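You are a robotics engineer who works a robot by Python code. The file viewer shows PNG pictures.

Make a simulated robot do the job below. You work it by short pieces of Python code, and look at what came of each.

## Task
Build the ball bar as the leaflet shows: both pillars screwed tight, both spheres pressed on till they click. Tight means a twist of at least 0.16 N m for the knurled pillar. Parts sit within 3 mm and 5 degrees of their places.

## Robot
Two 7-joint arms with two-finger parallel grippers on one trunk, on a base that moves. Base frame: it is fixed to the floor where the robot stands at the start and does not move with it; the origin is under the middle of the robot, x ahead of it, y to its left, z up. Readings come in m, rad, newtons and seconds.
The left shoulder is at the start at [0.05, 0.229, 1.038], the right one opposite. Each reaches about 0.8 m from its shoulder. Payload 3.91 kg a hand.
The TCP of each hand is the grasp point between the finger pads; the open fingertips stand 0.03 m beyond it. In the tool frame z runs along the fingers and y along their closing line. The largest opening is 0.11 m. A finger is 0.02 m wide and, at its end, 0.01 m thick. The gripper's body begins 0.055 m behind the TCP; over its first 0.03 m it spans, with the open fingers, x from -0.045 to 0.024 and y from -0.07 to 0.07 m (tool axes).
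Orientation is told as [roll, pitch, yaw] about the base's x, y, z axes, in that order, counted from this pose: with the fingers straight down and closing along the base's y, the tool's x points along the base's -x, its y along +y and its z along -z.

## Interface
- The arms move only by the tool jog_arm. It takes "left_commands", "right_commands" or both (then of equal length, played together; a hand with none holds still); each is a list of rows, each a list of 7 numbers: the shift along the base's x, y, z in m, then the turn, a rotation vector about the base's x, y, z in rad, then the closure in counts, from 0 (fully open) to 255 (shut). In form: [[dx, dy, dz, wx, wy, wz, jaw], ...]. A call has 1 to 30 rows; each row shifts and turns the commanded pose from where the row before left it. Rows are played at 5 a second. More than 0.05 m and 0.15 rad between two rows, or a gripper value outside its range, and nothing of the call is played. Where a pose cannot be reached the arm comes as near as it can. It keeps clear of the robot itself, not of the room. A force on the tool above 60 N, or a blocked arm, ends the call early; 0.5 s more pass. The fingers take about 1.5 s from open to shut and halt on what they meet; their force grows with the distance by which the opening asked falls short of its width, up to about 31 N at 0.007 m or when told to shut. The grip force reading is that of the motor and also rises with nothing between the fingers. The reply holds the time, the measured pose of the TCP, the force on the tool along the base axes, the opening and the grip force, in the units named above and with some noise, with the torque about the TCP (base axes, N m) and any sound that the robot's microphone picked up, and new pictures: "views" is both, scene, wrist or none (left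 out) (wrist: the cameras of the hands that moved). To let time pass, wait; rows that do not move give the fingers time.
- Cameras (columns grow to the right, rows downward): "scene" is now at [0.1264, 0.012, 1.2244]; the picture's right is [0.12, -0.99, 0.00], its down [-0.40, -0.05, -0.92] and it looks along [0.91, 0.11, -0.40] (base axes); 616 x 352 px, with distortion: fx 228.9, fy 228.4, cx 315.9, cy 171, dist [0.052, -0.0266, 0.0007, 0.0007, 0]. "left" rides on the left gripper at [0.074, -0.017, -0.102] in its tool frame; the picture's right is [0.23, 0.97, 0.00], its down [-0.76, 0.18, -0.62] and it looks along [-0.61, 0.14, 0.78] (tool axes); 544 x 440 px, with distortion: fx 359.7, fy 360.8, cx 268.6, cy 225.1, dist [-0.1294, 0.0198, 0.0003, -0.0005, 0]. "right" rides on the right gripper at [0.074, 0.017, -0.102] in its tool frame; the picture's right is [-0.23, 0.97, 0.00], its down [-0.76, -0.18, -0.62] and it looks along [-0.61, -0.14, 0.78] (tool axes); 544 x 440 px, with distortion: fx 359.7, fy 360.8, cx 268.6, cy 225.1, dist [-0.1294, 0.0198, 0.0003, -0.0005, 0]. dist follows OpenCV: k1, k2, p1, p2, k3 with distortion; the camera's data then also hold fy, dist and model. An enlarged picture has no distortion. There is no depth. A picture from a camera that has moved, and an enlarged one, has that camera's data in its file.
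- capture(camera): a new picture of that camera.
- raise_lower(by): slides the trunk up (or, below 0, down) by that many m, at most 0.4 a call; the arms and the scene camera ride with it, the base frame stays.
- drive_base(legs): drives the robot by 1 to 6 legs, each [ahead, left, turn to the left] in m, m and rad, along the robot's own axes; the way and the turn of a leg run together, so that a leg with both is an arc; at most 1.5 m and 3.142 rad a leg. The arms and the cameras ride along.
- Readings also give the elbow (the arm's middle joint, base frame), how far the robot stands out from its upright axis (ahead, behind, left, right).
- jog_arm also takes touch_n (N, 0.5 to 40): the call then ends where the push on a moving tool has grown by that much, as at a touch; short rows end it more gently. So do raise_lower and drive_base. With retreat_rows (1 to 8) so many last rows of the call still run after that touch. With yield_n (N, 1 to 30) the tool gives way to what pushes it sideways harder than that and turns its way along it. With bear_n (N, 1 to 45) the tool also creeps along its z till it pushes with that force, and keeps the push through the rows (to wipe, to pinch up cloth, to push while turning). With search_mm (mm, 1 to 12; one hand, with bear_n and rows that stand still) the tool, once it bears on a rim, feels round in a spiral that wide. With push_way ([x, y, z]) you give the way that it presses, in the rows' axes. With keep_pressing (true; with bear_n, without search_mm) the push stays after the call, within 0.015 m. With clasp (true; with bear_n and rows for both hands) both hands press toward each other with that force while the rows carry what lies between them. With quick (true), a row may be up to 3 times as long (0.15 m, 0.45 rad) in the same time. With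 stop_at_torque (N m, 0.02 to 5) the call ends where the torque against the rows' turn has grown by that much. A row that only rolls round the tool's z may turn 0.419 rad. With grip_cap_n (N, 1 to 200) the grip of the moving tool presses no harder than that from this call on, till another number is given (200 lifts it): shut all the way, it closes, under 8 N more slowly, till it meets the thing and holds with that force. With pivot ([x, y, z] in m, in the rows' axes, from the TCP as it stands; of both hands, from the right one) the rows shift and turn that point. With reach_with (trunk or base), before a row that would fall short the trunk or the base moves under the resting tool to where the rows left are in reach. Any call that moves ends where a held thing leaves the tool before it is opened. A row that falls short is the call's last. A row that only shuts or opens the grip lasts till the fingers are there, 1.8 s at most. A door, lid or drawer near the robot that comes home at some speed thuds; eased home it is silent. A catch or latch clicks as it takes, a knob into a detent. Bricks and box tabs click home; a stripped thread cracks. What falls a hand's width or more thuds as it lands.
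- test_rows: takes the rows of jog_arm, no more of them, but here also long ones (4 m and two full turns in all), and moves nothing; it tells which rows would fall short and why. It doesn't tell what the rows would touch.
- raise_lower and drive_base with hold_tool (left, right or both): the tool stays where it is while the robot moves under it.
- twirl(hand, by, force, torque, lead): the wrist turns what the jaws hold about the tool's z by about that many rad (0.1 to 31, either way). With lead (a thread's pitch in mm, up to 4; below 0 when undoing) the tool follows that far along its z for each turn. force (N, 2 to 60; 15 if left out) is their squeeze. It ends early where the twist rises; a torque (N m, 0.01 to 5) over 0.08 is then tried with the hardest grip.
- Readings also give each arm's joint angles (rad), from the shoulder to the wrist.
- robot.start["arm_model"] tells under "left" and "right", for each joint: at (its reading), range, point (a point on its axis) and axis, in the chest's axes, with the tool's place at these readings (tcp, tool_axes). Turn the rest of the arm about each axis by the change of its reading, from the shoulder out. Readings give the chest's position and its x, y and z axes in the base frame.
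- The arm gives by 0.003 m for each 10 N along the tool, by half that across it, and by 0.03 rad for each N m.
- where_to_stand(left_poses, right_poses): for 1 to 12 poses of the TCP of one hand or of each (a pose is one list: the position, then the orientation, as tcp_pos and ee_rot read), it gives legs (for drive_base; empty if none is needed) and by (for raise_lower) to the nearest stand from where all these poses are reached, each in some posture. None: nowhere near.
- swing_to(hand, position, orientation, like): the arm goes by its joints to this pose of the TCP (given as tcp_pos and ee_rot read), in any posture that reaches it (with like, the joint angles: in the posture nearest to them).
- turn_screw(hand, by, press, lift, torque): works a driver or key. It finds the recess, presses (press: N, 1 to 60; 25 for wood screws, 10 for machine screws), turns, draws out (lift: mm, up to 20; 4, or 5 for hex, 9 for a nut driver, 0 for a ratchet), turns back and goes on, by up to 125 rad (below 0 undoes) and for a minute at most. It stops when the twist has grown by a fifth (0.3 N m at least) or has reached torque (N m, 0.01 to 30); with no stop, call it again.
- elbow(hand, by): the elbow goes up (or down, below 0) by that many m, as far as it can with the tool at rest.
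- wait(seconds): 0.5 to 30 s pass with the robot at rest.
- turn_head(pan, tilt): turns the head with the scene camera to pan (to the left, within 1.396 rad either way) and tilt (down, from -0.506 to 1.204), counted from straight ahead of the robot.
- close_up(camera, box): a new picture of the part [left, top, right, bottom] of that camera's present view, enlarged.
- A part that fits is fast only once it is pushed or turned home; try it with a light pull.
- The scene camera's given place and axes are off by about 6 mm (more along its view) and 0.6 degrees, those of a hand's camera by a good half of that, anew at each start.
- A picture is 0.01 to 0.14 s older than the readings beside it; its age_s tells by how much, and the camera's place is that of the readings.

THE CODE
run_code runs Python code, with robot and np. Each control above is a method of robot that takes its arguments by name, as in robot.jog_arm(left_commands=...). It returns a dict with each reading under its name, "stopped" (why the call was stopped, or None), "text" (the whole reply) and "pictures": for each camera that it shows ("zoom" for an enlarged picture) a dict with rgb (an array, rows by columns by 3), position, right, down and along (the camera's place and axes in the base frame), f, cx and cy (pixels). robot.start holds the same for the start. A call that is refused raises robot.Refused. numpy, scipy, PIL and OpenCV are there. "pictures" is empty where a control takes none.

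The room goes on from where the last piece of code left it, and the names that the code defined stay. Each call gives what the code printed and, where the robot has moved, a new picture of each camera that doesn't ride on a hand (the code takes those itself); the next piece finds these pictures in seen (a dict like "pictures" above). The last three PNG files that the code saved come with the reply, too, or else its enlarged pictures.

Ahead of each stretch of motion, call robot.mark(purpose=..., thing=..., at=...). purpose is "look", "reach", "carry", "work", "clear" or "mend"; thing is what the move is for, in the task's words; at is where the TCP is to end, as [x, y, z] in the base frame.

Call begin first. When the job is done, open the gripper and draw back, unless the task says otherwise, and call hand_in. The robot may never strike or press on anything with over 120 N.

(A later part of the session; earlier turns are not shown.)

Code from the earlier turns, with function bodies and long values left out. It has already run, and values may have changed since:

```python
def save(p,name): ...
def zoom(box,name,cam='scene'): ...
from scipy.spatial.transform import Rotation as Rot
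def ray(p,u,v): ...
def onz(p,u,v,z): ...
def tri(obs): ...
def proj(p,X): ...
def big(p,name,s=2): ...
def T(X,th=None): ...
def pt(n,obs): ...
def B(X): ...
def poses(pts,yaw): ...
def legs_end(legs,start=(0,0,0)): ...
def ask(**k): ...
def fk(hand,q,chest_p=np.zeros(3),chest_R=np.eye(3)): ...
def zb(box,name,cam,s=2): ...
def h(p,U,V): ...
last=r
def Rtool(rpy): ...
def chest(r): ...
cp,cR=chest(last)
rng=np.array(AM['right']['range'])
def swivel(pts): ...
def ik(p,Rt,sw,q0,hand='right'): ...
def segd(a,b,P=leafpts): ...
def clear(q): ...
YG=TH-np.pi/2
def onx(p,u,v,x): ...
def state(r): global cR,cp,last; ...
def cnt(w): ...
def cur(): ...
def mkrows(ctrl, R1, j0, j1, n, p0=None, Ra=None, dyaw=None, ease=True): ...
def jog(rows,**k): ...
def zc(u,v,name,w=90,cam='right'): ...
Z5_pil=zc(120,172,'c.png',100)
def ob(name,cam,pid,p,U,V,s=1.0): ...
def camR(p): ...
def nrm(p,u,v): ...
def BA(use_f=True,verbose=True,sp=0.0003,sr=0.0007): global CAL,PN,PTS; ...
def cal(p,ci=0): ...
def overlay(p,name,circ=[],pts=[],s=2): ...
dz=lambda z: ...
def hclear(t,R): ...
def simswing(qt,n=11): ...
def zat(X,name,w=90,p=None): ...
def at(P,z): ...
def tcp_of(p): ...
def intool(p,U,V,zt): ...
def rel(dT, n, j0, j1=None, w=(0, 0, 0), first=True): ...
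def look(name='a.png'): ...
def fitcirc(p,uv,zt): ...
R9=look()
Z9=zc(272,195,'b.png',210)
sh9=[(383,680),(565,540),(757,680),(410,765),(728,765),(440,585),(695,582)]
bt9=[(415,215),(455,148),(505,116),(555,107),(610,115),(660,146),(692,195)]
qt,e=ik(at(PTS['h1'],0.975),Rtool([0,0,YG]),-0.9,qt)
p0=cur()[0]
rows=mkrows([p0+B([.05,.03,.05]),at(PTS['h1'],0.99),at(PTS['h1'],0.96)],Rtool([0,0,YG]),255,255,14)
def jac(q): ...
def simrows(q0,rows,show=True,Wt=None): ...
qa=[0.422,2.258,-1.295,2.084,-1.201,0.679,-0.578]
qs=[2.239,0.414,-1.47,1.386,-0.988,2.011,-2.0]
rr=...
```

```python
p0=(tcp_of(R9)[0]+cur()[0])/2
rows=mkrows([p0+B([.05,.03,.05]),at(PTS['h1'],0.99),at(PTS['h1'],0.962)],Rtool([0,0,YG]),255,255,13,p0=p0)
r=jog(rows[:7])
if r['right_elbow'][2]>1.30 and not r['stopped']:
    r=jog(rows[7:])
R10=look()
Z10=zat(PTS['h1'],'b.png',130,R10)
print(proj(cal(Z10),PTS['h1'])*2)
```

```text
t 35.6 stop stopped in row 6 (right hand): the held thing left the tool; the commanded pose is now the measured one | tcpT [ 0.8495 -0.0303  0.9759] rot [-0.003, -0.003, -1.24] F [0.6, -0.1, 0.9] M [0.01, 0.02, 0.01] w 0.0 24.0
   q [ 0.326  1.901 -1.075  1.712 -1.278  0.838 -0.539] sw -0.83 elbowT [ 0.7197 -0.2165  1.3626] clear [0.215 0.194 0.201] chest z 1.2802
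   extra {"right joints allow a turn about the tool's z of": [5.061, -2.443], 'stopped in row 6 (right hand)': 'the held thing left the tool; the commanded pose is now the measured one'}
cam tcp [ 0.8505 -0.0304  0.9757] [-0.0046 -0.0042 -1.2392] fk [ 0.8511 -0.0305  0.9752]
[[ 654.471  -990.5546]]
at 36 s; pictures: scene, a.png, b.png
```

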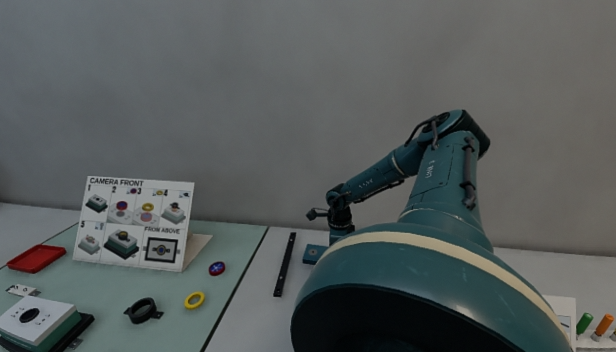

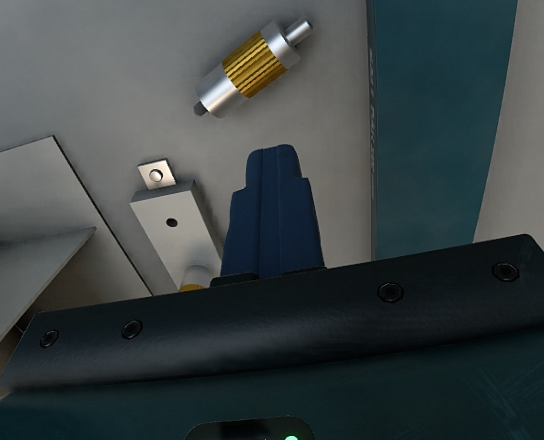

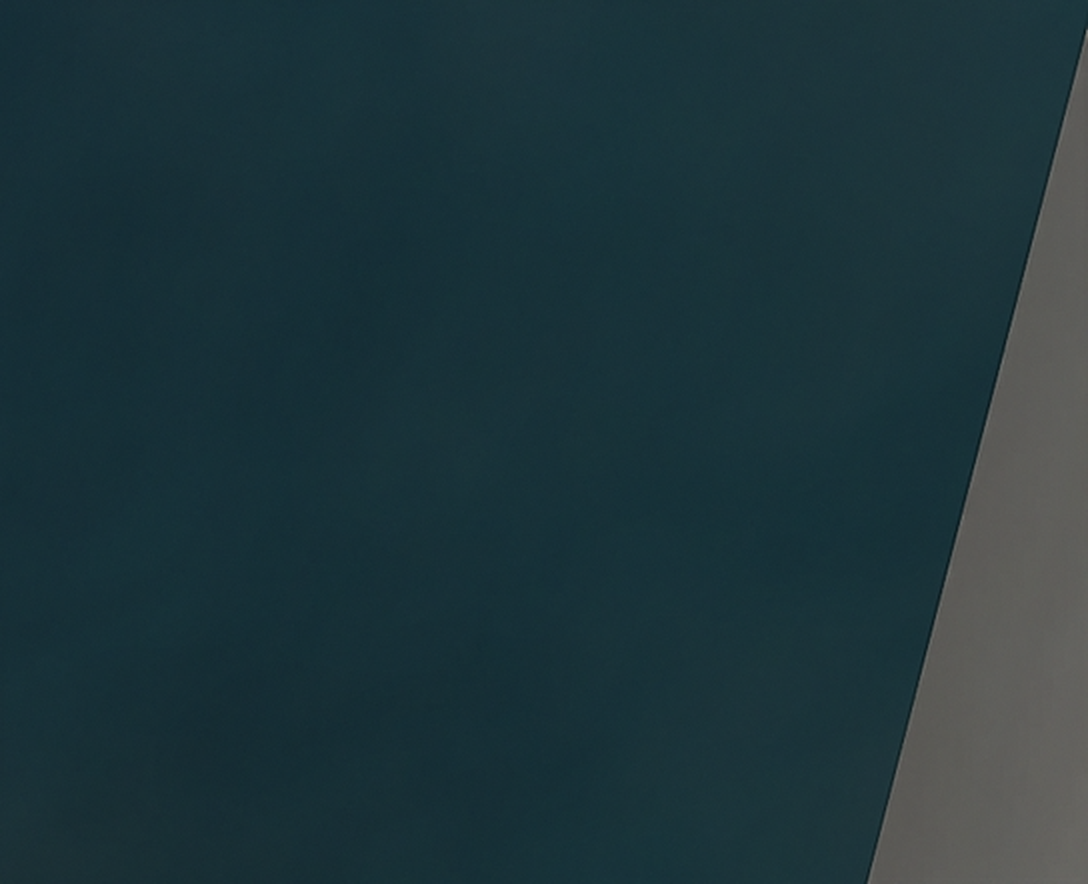

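```python
print([l for l in last['text'].split('\n') if not l.startswith(('left','right','chest'))])
R10b=look('a.png'); print(np.abs(R10b['rgb'].astype(int)-R10['rgb']).mean())
Z10p=zc(255,68,'b.png',165)
Z10r=zc(170,195,'c.png',110)
```

```text
['time_s: 35.6', 'trunk travel left (down, up): [-0.501, 0.002]', 'robot x, y, heading: [0.2224, -0.0005, 1.567]', 'stands out: [0.383, 0.295, 0.512, 0.652]', 'head pan, tilt: [-1.098, 0.4]', 'stopped in row 6 (right hand): the held thing left the tool; the commanded pose is now the measured one']
cam tcp [ 0.8504 -0.0303  0.9756] [-0.0038 -0.0043 -1.2394] fk [ 0.8511 -0.0305  0.9752]
3.6822164661319072
at 38 s; pictures: a.png, b.png, c.png
```

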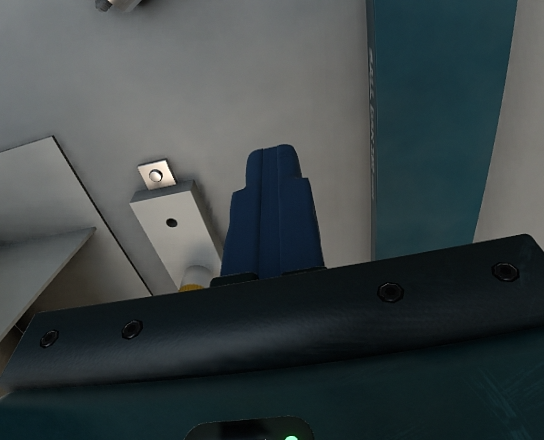

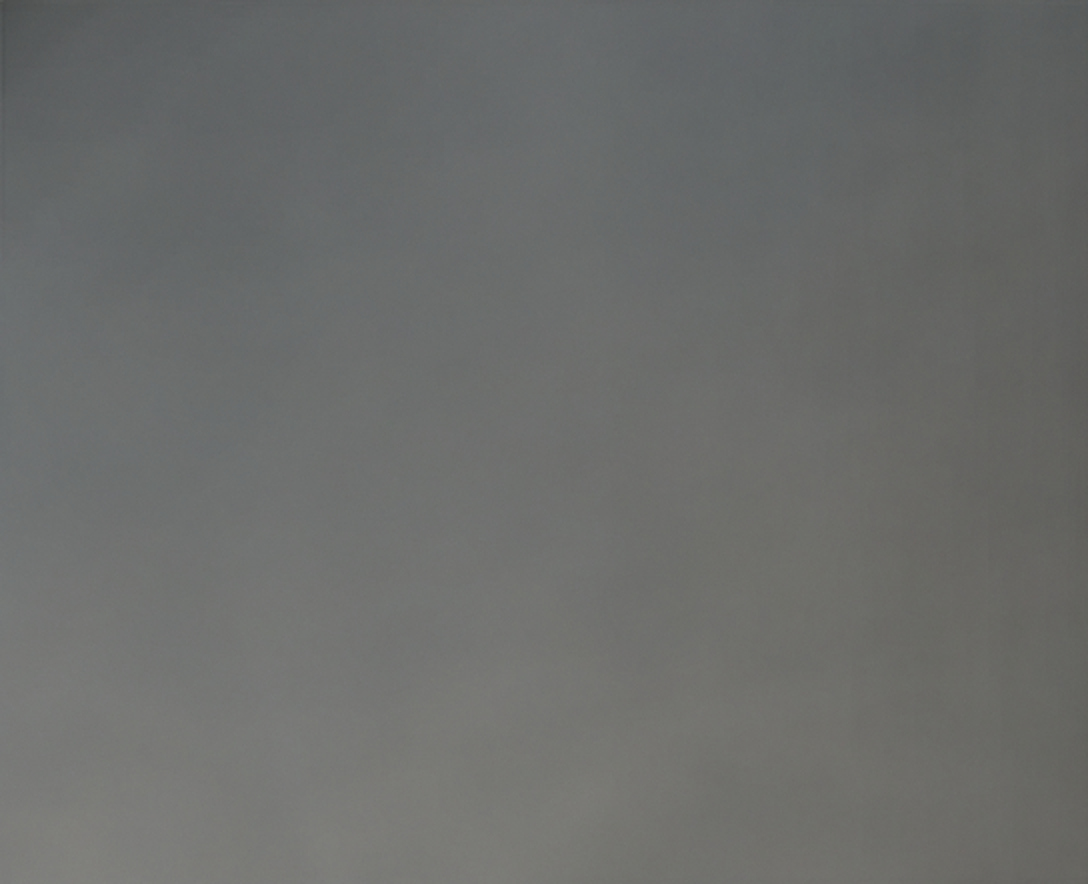

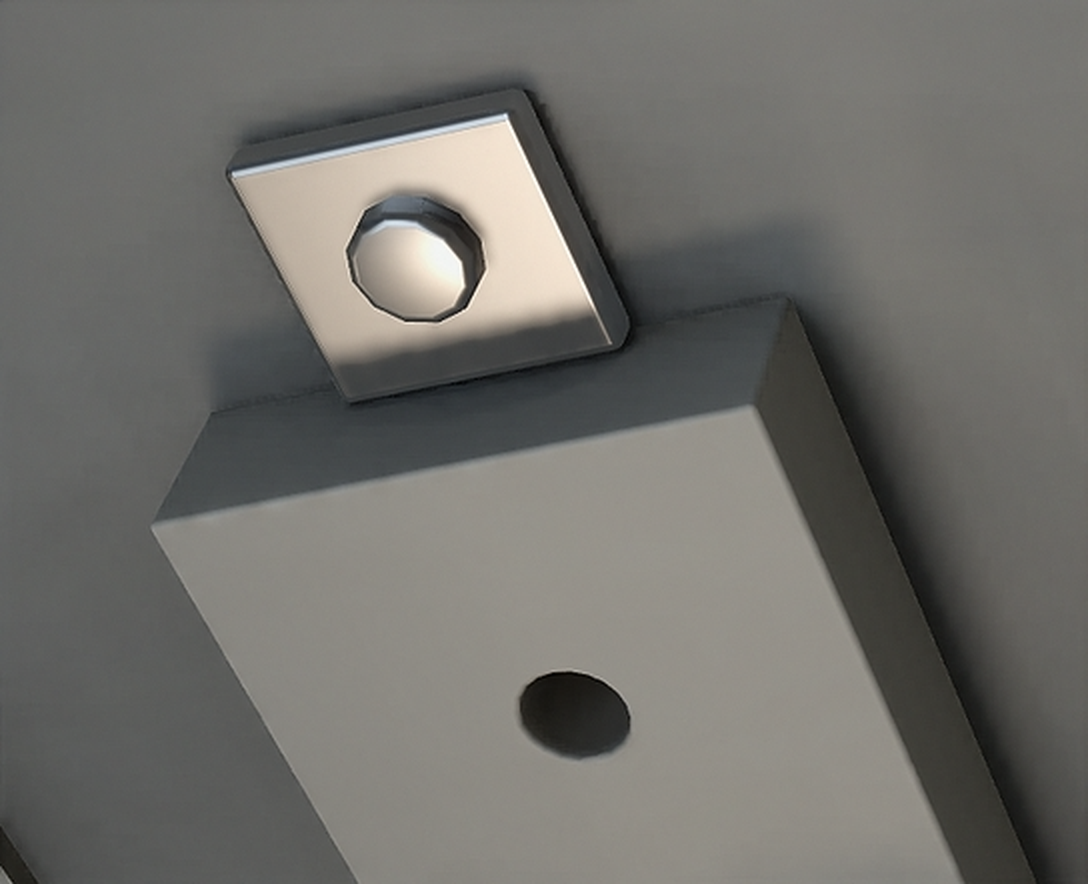

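```python
R10c=look('a.png'); print(np.abs(R10c['rgb'].astype(int)-R10b['rgb']).mean())
Zs=zc(255,300,'b.png',180,'scene')
print(T(onz(cal(R10),199,109,0.862)),T(onz(cal(R10),308,25,0.862)),T(onz(cal(R10b),101,6,0.862)))
```

```text
cam tcp [ 0.8504 -0.0303  0.9756] [-0.0038 -0.0043 -1.2394] fk [ 0.8511 -0.0305  0.9752]
3.1586466688948307
[ 0.8032 -0.0249  0.862 ] [0.8782 0.0076 0.862 ] [0.7699 0.0464 0.862 ]
at 38 s; pictures: a.png, b.png
```

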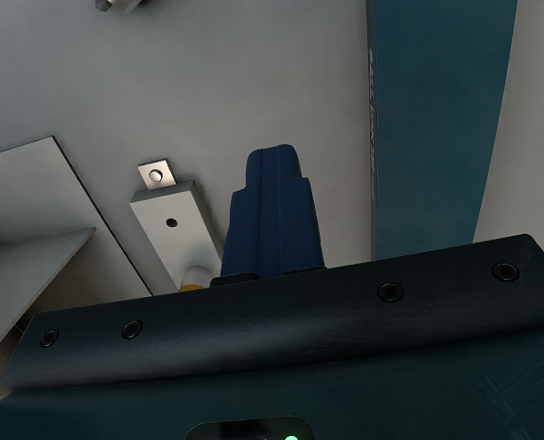

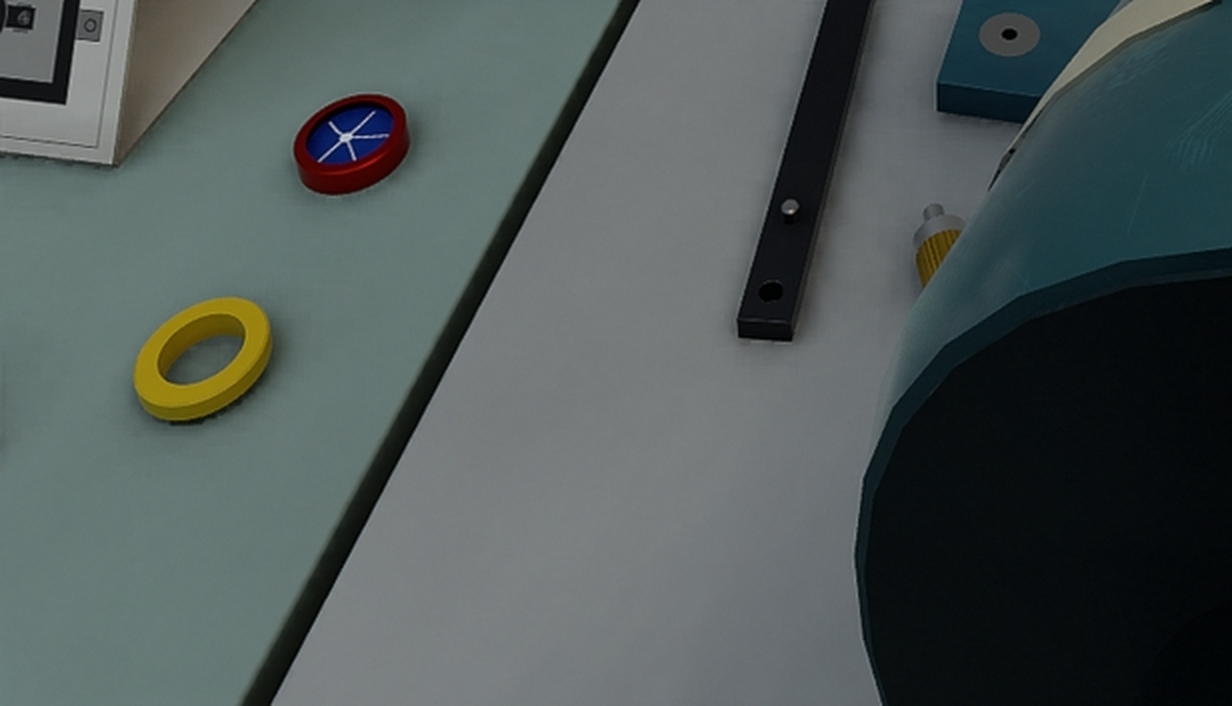

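```python
ZT=0.8487
stud=onz(cal(R10c),101,6,ZT+.013)
# scene-camera sighting of the pin, corrected by the bar's stud seen in the same picture
off=PTS['studA']-onz(Zs,790/2,206/2,PTS['studA'][2]); off2=PTS['h1']-onz(Zs,1009/2,34/2,PTS['h1'][2]); print(off,off2)
pin=onz(Zs,932/2,210/2,ZT+.013)+off; print(T(stud),T(pin),np.linalg.norm(pin-stud))
dP=(pin-stud)/np.linalg.norm(pin-stud); print(np.degrees(np.arctan2(T(dP)[1],T(dP)[0])))
pr=[onz(cal(Z10r),U/2,V/2,0.8633) for U,V in [(520,710),(570,671),(631,718),(580,758)]]; print('rack hole',T(np.mean(pr,0)),np.linalg.norm(pr[0]-pr[2]))
ez=np.array([0,0,1.])
def Rtilt(dirw,tilt,sgn):
    z=-np.sin(tilt)*dirw-np.cos(tilt)*ez; x=sgn*(np.cos(tilt)*dirw-np.sin(tilt)*ez); return np.array([x,np.cross(z,x),z]).T
def az(a): return B([np.cos(np.radians(a)),np.sin(np.radians(a)),0])
ctr=stud+0.042*dP
for al in (25,30,35):
    a=np.radians(al); Rp=Rtilt(dP,a,1); tp=ctr-0.022*Rp[:,2]
    for sw in (-0.4,-0.6,-0.9):
        x,e=ik(tp,Rp,sw,np.array([1.4,1.1,-2.3,1,-1,1.2,.3])); print('pick',al,sw,np.round(x,2),round(e,3),clear(x))
for A in (0,30,60,90):
    Rp=Rtilt(az(A),np.radians(60),-1); tp=at(PTS['p1'],0.898)-0.022*Rp[:,2]
    for sw in (-0.3,-0.6,-0.9):
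        x,e=ik(tp,Rp,sw,np.array([1.2,1.5,-2.2,1.2,-1,1.2,2.])); print('place',A,sw,np.round(x,2),round(e,3),clear(x),round(hclear(tp,Rp),3))
```

```text
[-0.0072 -0.016   0.    ] [-0.0069 -0.0163  0.    ]
[0.7698 0.0464 0.8617] [0.845  0.079  0.8617] 0.08201368279615495
23.386905110575793
rack hole [ 0.7519 -0.1051  0.8633] 0.008907004198619124
pick 25 -0.4 [ 1.53  1.1  -2.57  1.02 -0.67  1.16  0.32] 0.071 [0.147 0.161 0.28 ]
pick 25 -0.6 [ 1.58  1.14 -2.57  1.09 -0.73  1.14  0.37] 0.019 [0.152 0.165 0.271]
pick 25 -0.9 [ 1.37  1.23 -2.16  1.11 -0.98  1.23  0.47] 0.0 [0.138 0.157 0.268]
pick 30 -0.4 [ 1.47  1.04 -2.57  0.9  -0.56  1.27  0.24] 0.049 [0.138 0.154 0.285]
pick 30 -0.6 [ 1.51  1.08 -2.55  0.97 -0.63  1.25  0.29] 0.0 [0.144 0.16  0.278]
pick 30 -0.9 [ 1.27  1.18 -2.06  0.97 -0.92  1.35  0.4 ] 0.0 [0.127 0.148 0.278]
pick 35 -0.4 [ 1.39  0.98 -2.57  0.77 -0.46  1.4   0.18] 0.024 [0.126 0.142 0.284]
pick 35 -0.6 [ 1.37  1.04 -2.43  0.81 -0.6   1.4   0.24] 0.0 [0.127 0.145 0.28 ]
pick 35 -0.9 [ 1.18  1.11 -1.98  0.81 -0.88  1.48  0.33] 0.0 [0.113 0.133 0.28 ]
place 0 -0.3 [ 0.98  1.25 -2.57  0.7  -0.05  1.77  3.  ] 0.162 [0.108 0.129 0.227] 0.165
place 0 -0.6 [ 1.05  1.29 -2.57  0.77 -0.11  1.73  3.  ] 0.219 [0.117 0.138 0.223] 0.165
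place 0 -0.9 [ 0.54  1.   -2.57  0.13  0.32  2.01  3.  ] 0.174 [0.033 0.059 0.258] 0.165
place 30 -0.3 [ 1.21  1.16 -2.57  0.83 -0.55  1.71  3.  ] 0.079 [0.117 0.138 0.228] 0.14
place 30 -0.6 [ 1.18  1.2  -2.45  0.83 -0.62  1.73  3.  ] 0.118 [0.118 0.139 0.229] 0.14
place 30 -0.9 [ 0.67  1.1  -1.53  0.49 -1.08  1.98  3.  ] 0.147 [0.066 0.087 0.251] 0.14
place 60 -0.3 [ 1.37  1.13 -2.57  1.1  -1.    1.61  3.  ] 0.104 [0.13  0.139 0.226] 0.113
place 60 -0.6 [ 1.41  1.16 -2.57  1.14 -1.03  1.61  3.  ] 0.092 [0.136 0.144 0.223] 0.113
place 60 -0.9 [ 1.09  1.24 -2.05  1.08 -1.25  1.76  3.  ] 0.129 [0.117 0.134 0.232] 0.113
place 90 -0.3 [ 1.45  1.12 -2.57  1.4  -1.44  1.55  3.  ] 0.161 [0.139 0.119 0.207] 0.08
place 90 -0.6 [ 1.5   1.16 -2.57  1.44 -1.47  1.58  3.  ] 0.128 [0.144 0.121 0.2  ] 0.08
place 90 -0.9 [ 0.9   1.32 -1.72  1.48 -1.76  1.81  3.  ] 0.124 [0.117 0.113 0.195] 0.08
at 38 s; pictures: none, as the robot has not moved
```

```python
AL=np.radians(30)
Rpick=Rtilt(dP,AL,-1); tpick=ctr-0.022*Rpick[:,2]
pre=tpick+dz(0.075)
for sw in (-0.9,-1.0,-1.1):
    qt,e=ik(pre,Rpick,sw,np.array([1.5,1.1,-2.4,1,-.8,1.3,-2.8]));print(sw,qt,e)
qt,e=ik(pre,Rpick,-1.0,qt)
simswing(qt)
rows=mkrows([B([.83,.03,.99]),pre],Rpick,255,cnt(0.06),20)
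print(np.abs(np.array(rows)).max(0)); print(robot.test_rows(right_commands=rows)['text'])
o=simrows(last['right_joint angles'],rows,False); print(o[-1],clear(o[-1]))
o=simrows(qt,[[0,0,-.025,0,0,0,0]]*3)
```

```text
-0.9 [ 1.795   1.2552 -2.5089  1.1708 -0.8837  1.4062 -2.674 ] 9.021124421098003e-16
-1.0 [ 1.6698  1.2956 -2.3052  1.1708 -0.9712  1.4511 -2.64  ] 6.515761607405274e-13
-1.1 [ 1.496   1.3268 -2.0532  1.1708 -1.0569  1.4987 -2.6102] 6.90340563910372e-12
0.0 [ 0.8511 -0.0305  0.9752] [-0.0016 -0.0051 -1.    ] [ 0.7194 -0.2139  1.3628] [0.215 0.194 0.201] 0.147
0.1 [ 0.8443 -0.0371  0.9574] [-0.0778 -0.0092 -0.9969] [ 0.7225 -0.2196  1.3414] [0.203 0.188 0.206] 0.151
0.2 [ 0.835  -0.0375  0.9404] [-0.1562 -0.0126 -0.9876] [ 0.7261 -0.2199  1.3207] [0.19 0.18 0.21] 0.154
0.3 [ 0.8248 -0.0325  0.9258] [-0.232  -0.0185 -0.9725] [ 0.7301 -0.2152  1.3016] [0.177 0.173 0.215] 0.158
0.4 [ 0.815  -0.0231  0.9147] [-0.3015 -0.0292 -0.953 ] [ 0.7344 -0.206   1.2851] [0.166 0.167 0.219] 0.163
0.5 [ 0.807  -0.0104  0.9079] [-0.3611 -0.0462 -0.9313] [ 0.7388 -0.193   1.2722] [0.157 0.163 0.223] 0.162
0.6 [0.8017 0.0044 0.9061] [-0.4086 -0.0697 -0.91  ] [ 0.743  -0.1769  1.2634] [0.15  0.161 0.227] 0.153
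0.7 [0.7999 0.0204 0.9097] [-0.4423 -0.0989 -0.8913] [ 0.7469 -0.1587  1.2593] [0.148 0.163 0.232] 0.145
0.8 [0.8021 0.0367 0.919 ] [-0.4617 -0.1317 -0.8772] [ 0.7501 -0.1394  1.2601] [0.148 0.167 0.236] 0.14
0.9 [0.8083 0.0526 0.9342] [-0.4669 -0.1659 -0.8686] [ 0.7524 -0.1201  1.266 ] [0.153 0.174 0.239] 0.14
1.0 [0.8184 0.0675 0.9558] [-0.4589 -0.1985 -0.866 ] [ 0.7534 -0.1016  1.2767] [0.16  0.185 0.242] 0.144
[  0.0039   0.0053   0.0026   0.0099   0.0375   0.12   248.0455]
every row is in reach
[ 0.646   1.3035 -0.9011  1.1631 -1.378   1.7004 -2.542 ] [0.111 0.132 0.244]
[0.8184 0.0675 0.9308] [ 1.58  1.25 -2.31  1.12 -0.92  1.39 -2.69] sw -0.92 ez 1.268 [0.154 0.177 0.254] 0.154 err 0.0000
[0.8184 0.0675 0.9058] [ 1.49  1.2  -2.31  1.05 -0.86  1.34 -2.74] sw -0.84 ez 1.257 [0.146 0.167 0.266] 0.165 err 0.0000
[0.8184 0.0675 0.8808] [ 1.39  1.14 -2.3   0.97 -0.79  1.3  -2.79] sw -0.77 ez 1.242 [0.135 0.154 0.278] 0.175 err 0.0000
at 38 s; pictures: scene
```

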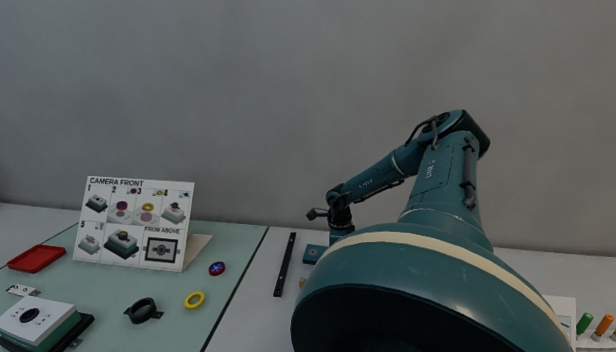

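```python
robot.mark(purpose='mend',thing='first pillar, fallen on the table',at=[float(v) for v in tpick])
r=jog(rows)
if r['right_elbow'][2]<1.26:
    r=robot.elbow(hand='right',by=float(1.278-r['right_elbow'][2])); state(r)
R11=look('a.png')
Z11=zat(ctr,'b.png',210,R11)
```

```text
t 42.0 stop None | tcpT [0.8194 0.0672 0.9546] rot [-0.004, 0.52, 0.736] F [-0.4, 0.7, -0.9] M [-0.01, -0.01, 0.02] w 0.0593 0.1
   q [ 0.627  1.297 -0.871  1.166 -1.391  1.71  -2.534] sw -1.50 elbowT [ 0.7433 -0.1323  1.2093] clear [0.109 0.13  0.243] chest z 1.2802
   extra {"right joints allow a turn about the tool's z of": [5.411, -0.349]}
t 44.1 stop None | tcpT [0.8194 0.0676 0.9549] rot [-0.003, 0.52, 0.732] F [0.2, -0.4, 1.0] M [-0.02, -0.02, 0.0] w 0.0593 0.0
   q [ 1.651  1.299 -2.278  1.168 -0.983  1.456 -2.634] sw -1.01 elbowT [ 0.7532 -0.1022  1.2741] clear [0.159 0.184 0.243] chest z 1.2799
cam tcp [0.8187 0.0659 0.9552] [-0.0014  0.5205  0.735 ] fk [0.8195 0.0675 0.9551]
at 44 s; pictures: scene, a.png, b.png
```

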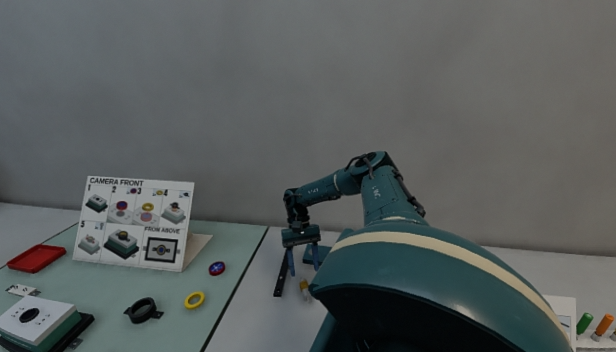

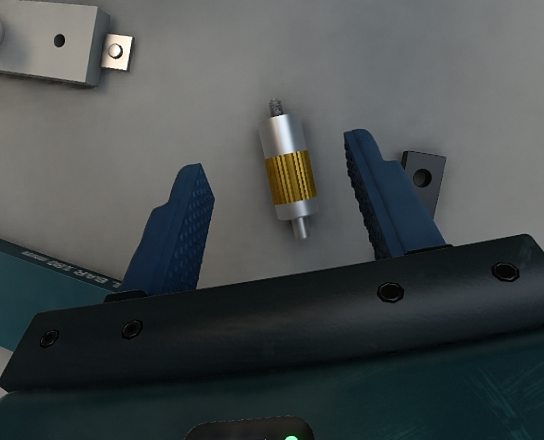

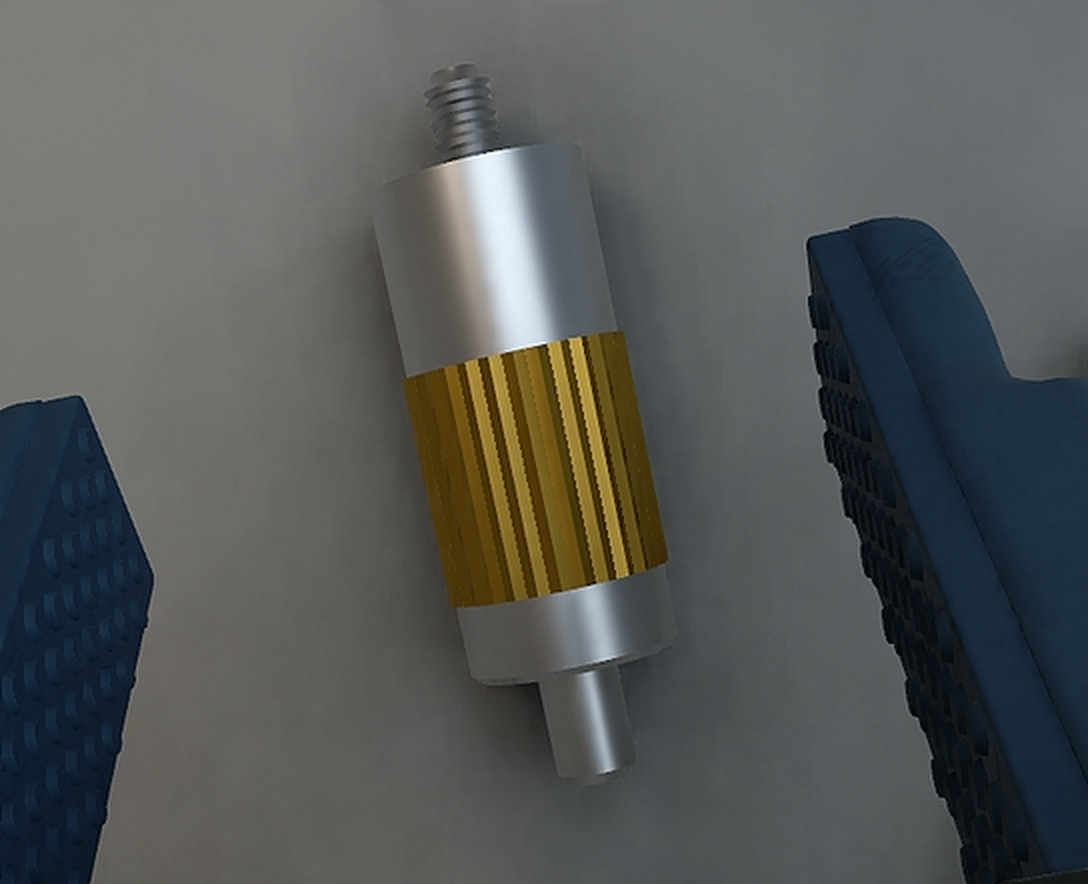

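```python
Z11s=zc(278,112,'a.png',88)
Z11r=zc(88,48,'b.png',110)
Z11b=zc(420,178,'c.png',90)
```

```text
at 44 s; pictures: a.png, b.png, c.png
```

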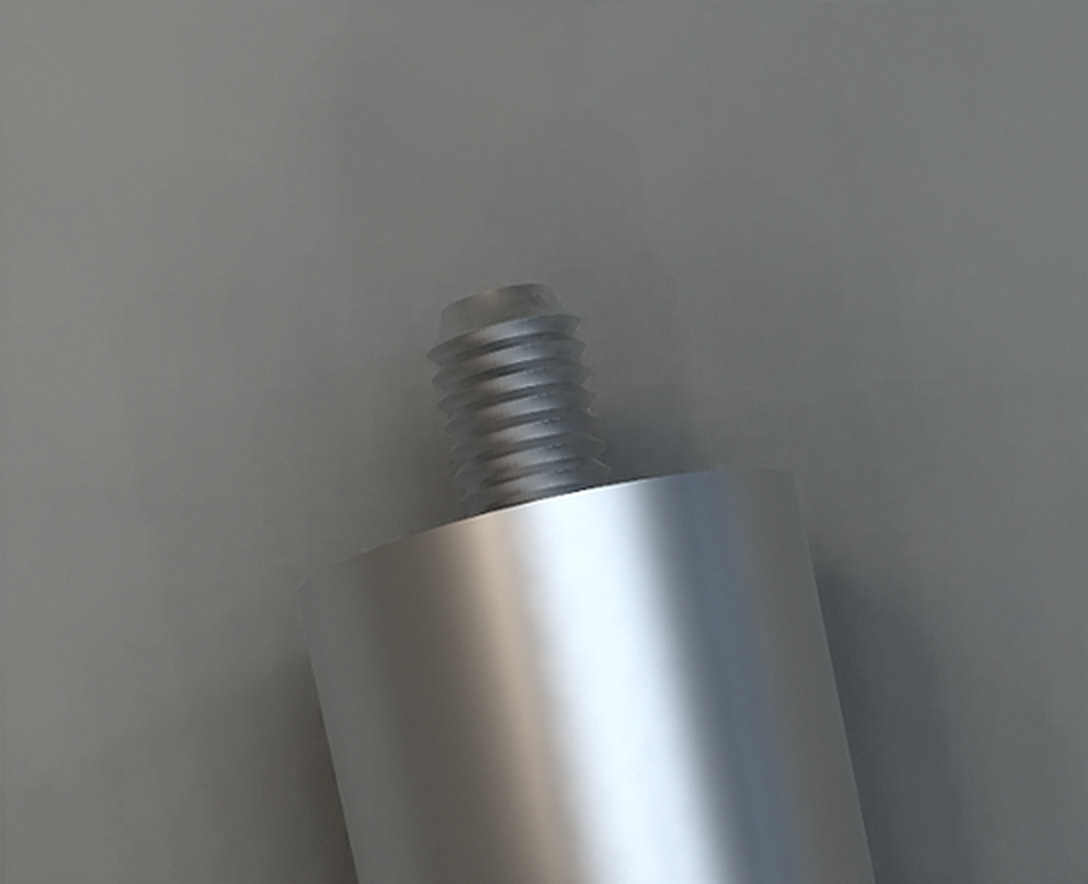

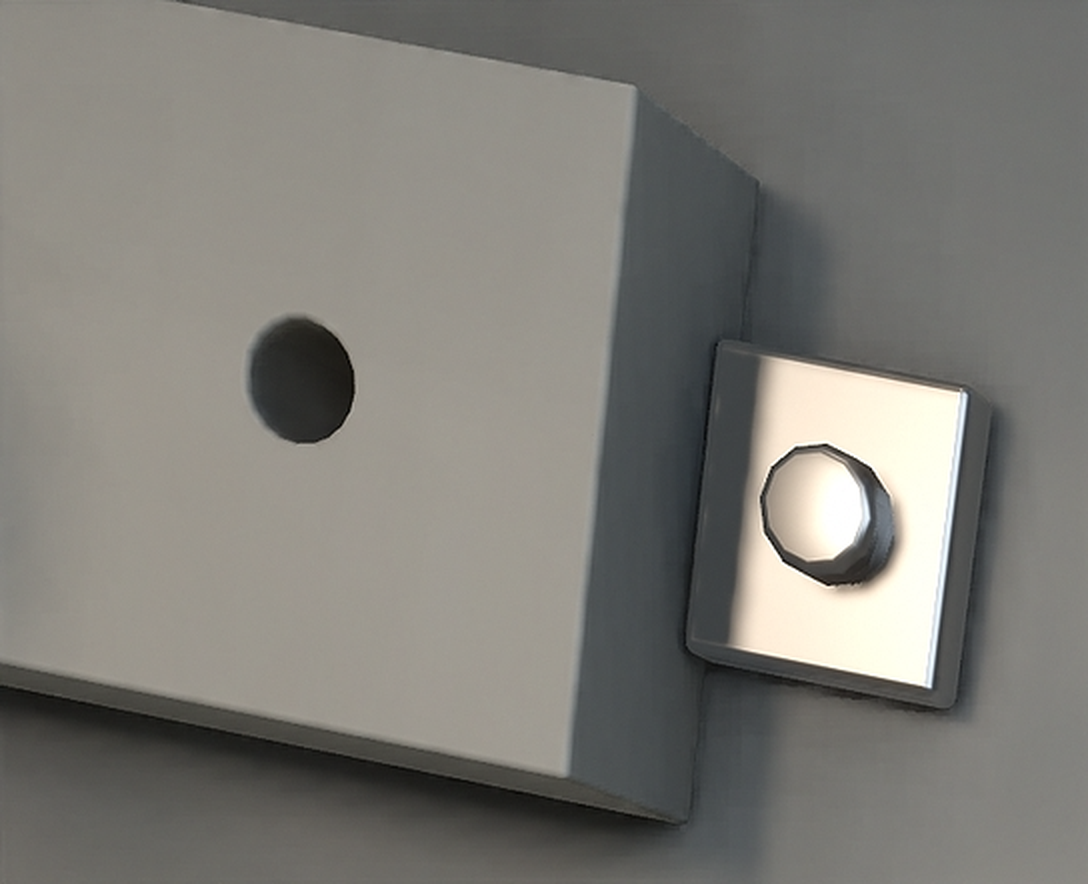

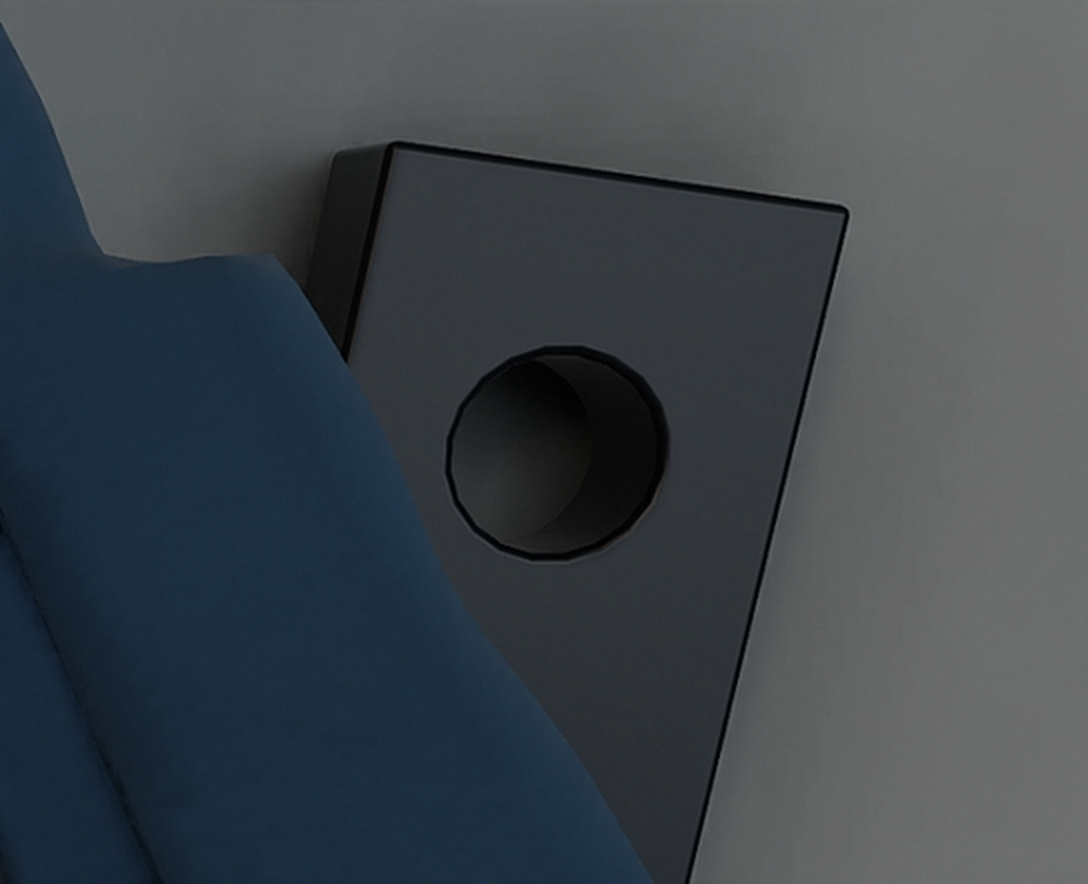

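```python
ob('boltL','R',10,Z10r,409,273,2);ob('rackc','R',10,Z10r,754,405,2);ob('rh1','R',10,Z10r,575,715,2);ob('rackd','R',10,Z10r,152,526,2);ob('rackcb','R',10,Z10r,791,296,3)
ob('boltL','R',11,Z11r,813,504,2);ob('rackc','R',11,Z11r,569,777,2);ob('rh1','R',11,Z11r,301,379,2);ob('rackd','R',11,Z11r,636,86,2);ob('rackcb','R',11,Z11r,689,824,3)
ob('rackd','R',5,Z5_pil,524,154,2);ob('rackcb','R',5,Z5_pil,911,370,2)
ob('barA','R',11,Z11b,558,454,2)
BA(sp=0.0005,sr=0.001)
ZT=(PTS['rackcb'][2]+PTS['bc1b'][2])/2; print(ZT)
for za in (ZT+0.013,):
    c11=cal(Z11); f=lambda U,V:onz(c11,U/2,V/2,za)
    a1,a2,b1,b2=f(404,380),f(623,333),f(455,605),f(668,561)
    ka,kb=(a1+a2)/2,(b1+b2)/2; print('knurl',T(ka),T(kb),np.linalg.norm(a1-a2),np.linalg.norm(ka-kb))
    st,pn=f(454,68),f(597,781); print(T(st),T(pn),np.linalg.norm(st-pn))
    c11s=cal(Z11s); g=lambda U,V:onz(c11s,U/2,V/2,za)
    print('pitch',np.linalg.norm(g(580,318)-g(611,468))/6,'stud d',np.linalg.norm(g(427,356)-g(580,318)),'len',np.linalg.norm(g(493,297)-(g(301,595)+g(797,478))/2),'body',np.linalg.norm(g(301,595)-g(797,478)))
dP=(pn-st)/np.linalg.norm(pn-st);print(np.degrees(np.arctan2(T(dP)[1],T(dP)[0])))
cb=cal(Z11b);print('bar hole',np.linalg.norm(onz(cb,451/2,462/2,ZT+.01)-onz(cb,660/2,445/2,ZT+.01)),np.linalg.norm(onz(cb,390/2,142/2,ZT+.01)-onz(cb,851/2,208/2,ZT+.01)))
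```

```text
chi2 34.85561084303601 dof 87
calR [-0.0014  0.0019 -0.0021  0.001  -0.0083  0.0011] tool [ 0.0002 -0.0014 -0.0028] sd [0.0003 0.0005 0.0011 0.0014 0.0013 0.0012] fg [-0.0003  0.0002 -0.0004]
p1 [ 0.7518 -0.1061  0.9392] [0.0003 0.0005 0.0011]
p2 [ 0.7515 -0.1661  0.9395] [0.0004 0.0005 0.0012]
p1s [ 0.7517 -0.1059  0.9242] [0.0003 0.0005 0.0012]
boltL [ 0.7518 -0.0691  0.8546] [0.0003 0.0005 0.0012]
boltR [ 0.7507 -0.3231  0.8545] [0.0009 0.0007 0.002 ]
s2 [ 0.7506 -0.2857  0.8908] [0.0006 0.0006 0.0013]
s1 [ 0.751  -0.226   0.8904] [0.0004 0.0006 0.0012]
h1 [0.9559 0.0593 0.8697] [0.0007 0.0006 0.0015]
h2 [ 0.9412 -0.2002  0.87  ] [0.0013 0.0011 0.0019]
bc1 [0.9179 0.0914 0.8692] [0.0007 0.0005 0.0015]
bc1b [0.9178 0.0914 0.8499] [0.0007 0.0006 0.0016]
bc2 [ 0.8995 -0.2268  0.8705] [0.0011 0.0012 0.0018]
bc3 [0.9971 0.0868 0.8693] [0.0022 0.0006 0.0031]
barA [0.7946 0.1427 0.8593] [0.0004 0.0005 0.0014]
studA [0.8353 0.1446 0.8652] [0.0007 0.0005 0.0019]
studB [1.015  0.1543 0.8659] [0.0008 0.0007 0.0016]
rackc [ 0.7767 -0.0814  0.8636] [0.0004 0.0005 0.0013]
rh1 [ 0.7516 -0.1063  0.8635] [0.0004 0.0014 0.002 ]
rackd [ 0.7269 -0.0813  0.8635] [0.0004 0.0008 0.0015]
rackcb [ 0.7769 -0.0815  0.848 ] [0.0004 0.001  0.0018]
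0.8489536944326873
knurl [0.7982 0.0582 0.862 ] [0.8237 0.0697 0.862 ] 0.026983399493376244 0.02799035240182555
[0.7668 0.0444 0.862 ] [0.8468 0.0795 0.862 ] 0.08737534420841234
pitch 0.0012498488659497089 stud d 0.00795841836692363 len 0.012088713074681224 body 0.02589222826568459
23.700964127783344
bar hole 0.01069750923089552 0.023821440850602348
at 44 s; pictures: none, as the robot has not moved
```

```python
ZT=0.8495
ctr=at(ka+0.010*dP,ZT+0.013)
Rpick=Rtilt(dP,AL,-1); tpick=ctr-0.0225*Rpick[:,2]
def est(p):
    t_,R_=tcp_of(p); t2,R2_=cur()
    return (t_+t2)/2,Rot.from_matrix([R_,R2_]).mean().as_matrix()
t0,Ra=tcp_of(R11)
w=Rot.from_matrix(Rpick@est(R11)[1].T).as_rotvec(); print(T(tpick-t0),w)
d=T(tpick-t0)
r=jog(rel(d+dz(0.015),5,cnt(.06),cnt(.045),w))
r=jog(rel(dz(-0.015),3,cnt(.045),cnt(.04)),touch_n=5)
R12=look('a.png')
Z12=zat(ctr,'b.png',300,R12)
```

```text
[-0.0011  0.0008 -0.0732] [-0.0008  0.0038  0.0076]
t 45.6 stop None | tcpT [0.8176 0.0682 0.8966] rot [0.0, 0.531, 0.745] F [0.3, -0.1, -0.4] M [-0.02, -0.03, 0.0] w 0.045 0.1
   q [ 1.342  1.197 -2.114  1.012 -0.925  1.374 -2.73 ] sw -0.91 elbowT [ 0.7486 -0.0763  1.2434] clear [0.135 0.156 0.271] chest z 1.2803
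   extra {"right joints allow a turn about the tool's z of": [5.76, -0.175]}
t 46.6 stop None | tcpT [0.8193 0.069  0.8823] rot [0.0, 0.531, 0.745] F [-0.2, -0.5, -0.2] M [-0.04, 0.02, -0.01] w 0.0404 0.0
   q [ 1.29   1.161 -2.105  0.958 -0.895  1.356 -2.761] sw -0.88 elbowT [ 0.749  -0.0674  1.2323] clear [0.128 0.149 0.279] chest z 1.2803
   extra {"right joints allow a turn about the tool's z of": [5.76, -0.175]}
cam tcp [0.818  0.0681 0.8823] [0.0008 0.5302 0.743 ] fk [0.819  0.0697 0.8815]
at 47 s; pictures: scene, a.png, b.png
```

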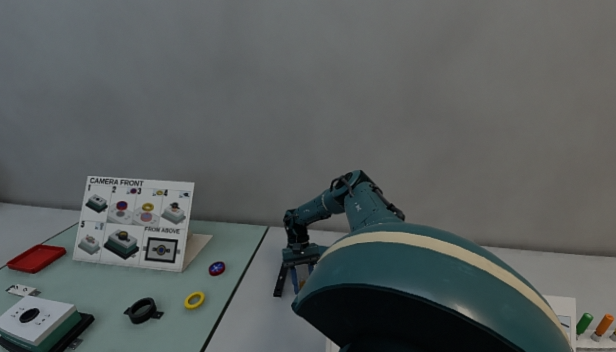

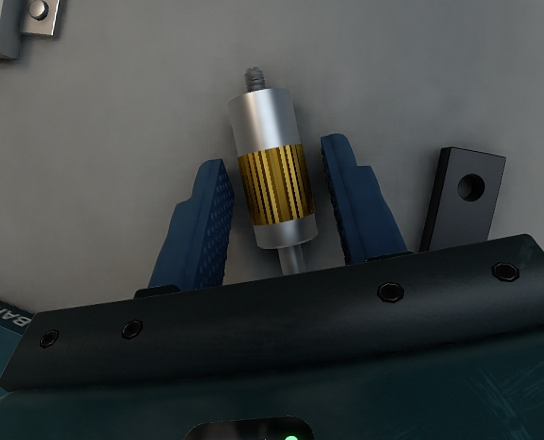

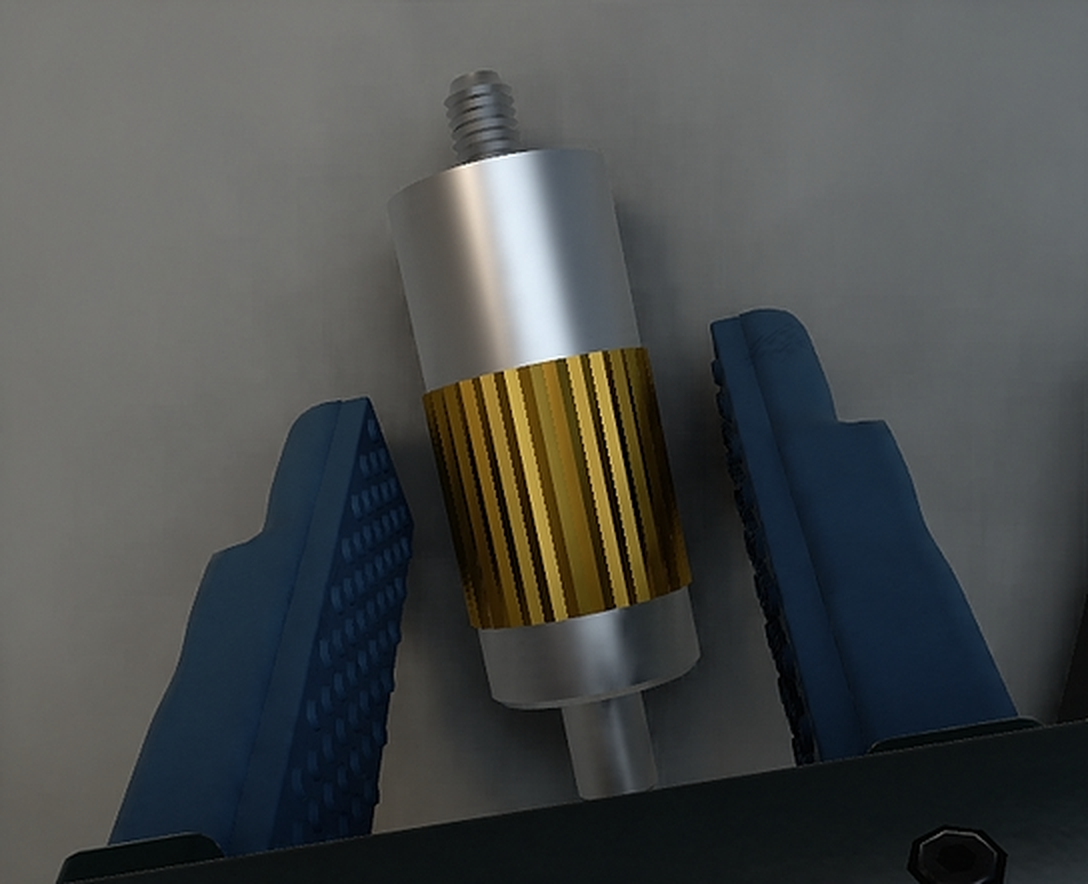

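```python
t0,Ra=est(R12)
c12=cal(Z12); f=lambda U,V:onz(c12,U/2,V/2,ZT+.013)
ka=(f(422,395)+f(648,349))/2; kb=(f(471,627)+f(692,581))/2; st=f(475,75)
t_,R_=tcp_of(Z12)
print('dia',np.linalg.norm(f(422,395)-f(648,349)),np.linalg.norm(ka-kb))
tip_t=R_.T@(st-t_); d_t=R_.T@(kb-st); d_t/=np.linalg.norm(d_t); print(tip_t,d_t,R_.T@(ka-t_))
tip_t[1]=0; d_t[1]=0
al=np.arctan2(-d_t[2],-d_t[0]); print(np.degrees(al))
for A in (90,75):
  Rpl=Rtilt(az(A),np.pi/2-al,1); print(Rpl@d_t)
  RH=at((PTS['rh1']+PTS['p1s'])/2,0.864)
  tpl=RH+dz(0.015)-Rpl@tip_t
  rows=[[0,0,0.006,0,0,0,255],[0,0,0.012,0,0,0,255]]+mkrows([t0+dz(0.075),tpl+dz(0.03),tpl],Rpl,255,255,21,p0=t0+dz(.018),Ra=Ra)
  print(np.linalg.norm(np.array(rows)[:,3:6],axis=1).max(),robot.test_rows(right_commands=rows+[[0,0,-.027,0,0,0,255]])['text'])
  o=simrows(last['right_joint angles'],rows+[[0,0,-.027,0,0,0,255]],False)
  for x in o[1::2]:
    t_,R_,pts_,_=fk('right',x,cp,cR); print('tip',T(t_+R_@tip_t),'cam',T(t_+R_@np.array([.107,.02,-.116])),np.round(x,2),clear(x),round(hclear(t_,R_),3))
```

```text
dia 0.02743623027604021 0.028201317054453546
[ 0.0383 -0.0003  0.0454] [-0.8627 -0.0004 -0.5057] [ 0.0088 -0.0003  0.0281]
30.37812700024387
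[ 0. -0.  1.]
0.13975726209683867 every row is in reach
tip [0.7677 0.0471 0.8798] cam [0.7803 0.0743 1.0538] [ 1.35  1.2  -2.11  1.02 -0.93  1.38 -2.73] [0.136 0.158 0.27 ] 0.169
tip [0.767  0.0489 0.8862] cam [0.7668 0.0859 1.0588] [ 1.43  1.25 -2.13  1.13 -1.03  1.35 -2.52] [0.144 0.165 0.262] 0.159
tip [0.7651 0.0462 0.8929] cam [0.7492 0.098  1.0609] [ 1.52  1.32 -2.16  1.27 -1.18  1.33 -2.23] [0.152 0.169 0.245] 0.149
tip [0.7617 0.0362 0.8983] cam [0.7305 0.1076 1.0567] [ 1.6   1.39 -2.18  1.43 -1.36  1.36 -1.9 ] [0.156 0.167 0.222] 0.14
tip [0.7573 0.0183 0.9012] cam [0.7146 0.1124 1.0443] [ 1.65  1.46 -2.19  1.59 -1.53  1.42 -1.55] [0.157 0.156 0.196] 0.134
tip [ 0.7526 -0.0061  0.9014] cam [0.7051 0.1115 1.0242] [ 1.66  1.51 -2.2   1.71 -1.67  1.51 -1.21] [0.156 0.139 0.169] 0.115
tip [ 0.7488 -0.0335  0.8992] cam [0.7044 0.1054 0.9986] [ 1.65  1.54 -2.22  1.8  -1.76  1.6  -0.89] [0.155 0.121 0.147] 0.093
tip [ 0.7466 -0.0598  0.8951] cam [0.7126 0.0959 0.971 ] [ 1.62  1.53 -2.26  1.84 -1.8   1.68 -0.6 ] [0.155 0.106 0.134] 0.082
tip [ 0.7464 -0.0811  0.8901] cam [0.7278 0.0856 0.9449] [ 1.58  1.48 -2.29  1.83 -1.79  1.72 -0.34] [0.153 0.099 0.133] 0.082
tip [ 0.748  -0.0955  0.8848] cam [0.7465 0.0768 0.9229] [ 1.53  1.43 -2.32  1.78 -1.74  1.75 -0.13] [0.152 0.098 0.139] 0.078
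tip [ 0.7507 -0.1031  0.8801] cam [0.7645 0.0709 0.9066] [ 1.49  1.36 -2.33  1.72 -1.68  1.76  0.02] [0.149 0.101 0.149] 0.079
tip [ 0.7521 -0.1049  0.8513] cam [0.772  0.069  0.8737] [ 1.39  1.26 -2.35  1.61 -1.62  1.67  0.07] [0.14  0.102 0.167] 0.093
[ 0. -0.  1.]
0.14998410306824533 every row is in reach
tip [0.7677 0.0471 0.8798] cam [0.7803 0.0743 1.0538] [ 1.35  1.2  -2.11  1.02 -0.93  1.38 -2.73] [0.136 0.158 0.27 ] 0.169
tip [0.7667 0.0492 0.8867] cam [0.7679 0.0885 1.0588] [ 1.42  1.24 -2.13  1.11 -1.02  1.36 -2.51] [0.143 0.165 0.263] 0.161
tip [0.7646 0.0469 0.894 ] cam [0.7526 0.104  1.0606] [ 1.51  1.3  -2.17  1.24 -1.15  1.36 -2.22] [0.151 0.17  0.248] 0.153
tip [0.7611 0.0373 0.8998] cam [0.7378 0.117  1.0556] [ 1.59  1.36 -2.19  1.38 -1.3   1.39 -1.88] [0.156 0.169 0.228] 0.149
tip [0.7568 0.0197 0.903 ] cam [0.7275 0.1244 1.042 ] [ 1.64  1.42 -2.21  1.51 -1.44  1.45 -1.53] [0.157 0.162 0.206] 0.149
tip [ 0.7526 -0.0045  0.9032] cam [0.725  0.1244 1.0206] [ 1.67  1.46 -2.23  1.61 -1.55  1.54 -1.19] [0.157 0.15  0.185] 0.123
tip [ 0.7491 -0.032   0.9007] cam [0.7316 0.1168 0.994 ] [ 1.66  1.49 -2.26  1.68 -1.61  1.63 -0.86] [0.156 0.138 0.168] 0.105
tip [ 0.7472 -0.0585  0.8962] cam [0.7466 0.1036 0.9662] [ 1.63  1.48 -2.28  1.7  -1.63  1.69 -0.57] [0.155 0.129 0.16 ] 0.099
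tip [ 0.7471 -0.0802  0.8908] cam [0.7671 0.0878 0.9408] [ 1.6   1.46 -2.32  1.68 -1.6   1.72 -0.32] [0.154 0.125 0.161] 0.097
tip [ 0.7486 -0.0951  0.8852] cam [0.789  0.0731 0.9203] [ 1.55  1.41 -2.34  1.63 -1.54  1.73 -0.12] [0.152 0.126 0.167] 0.094
tip [ 0.7509 -0.103   0.8802] cam [0.8086 0.0619 0.9058] [ 1.51  1.36 -2.36  1.56 -1.48  1.74  0.03] [0.149 0.128 0.176] 0.098
tip [ 0.7521 -0.1049  0.8513] cam [0.8163 0.0579 0.8737] [ 1.41  1.26 -2.37  1.45 -1.4   1.65  0.06] [0.14  0.125 0.193] 0.113
at 47 s; pictures: scene
```

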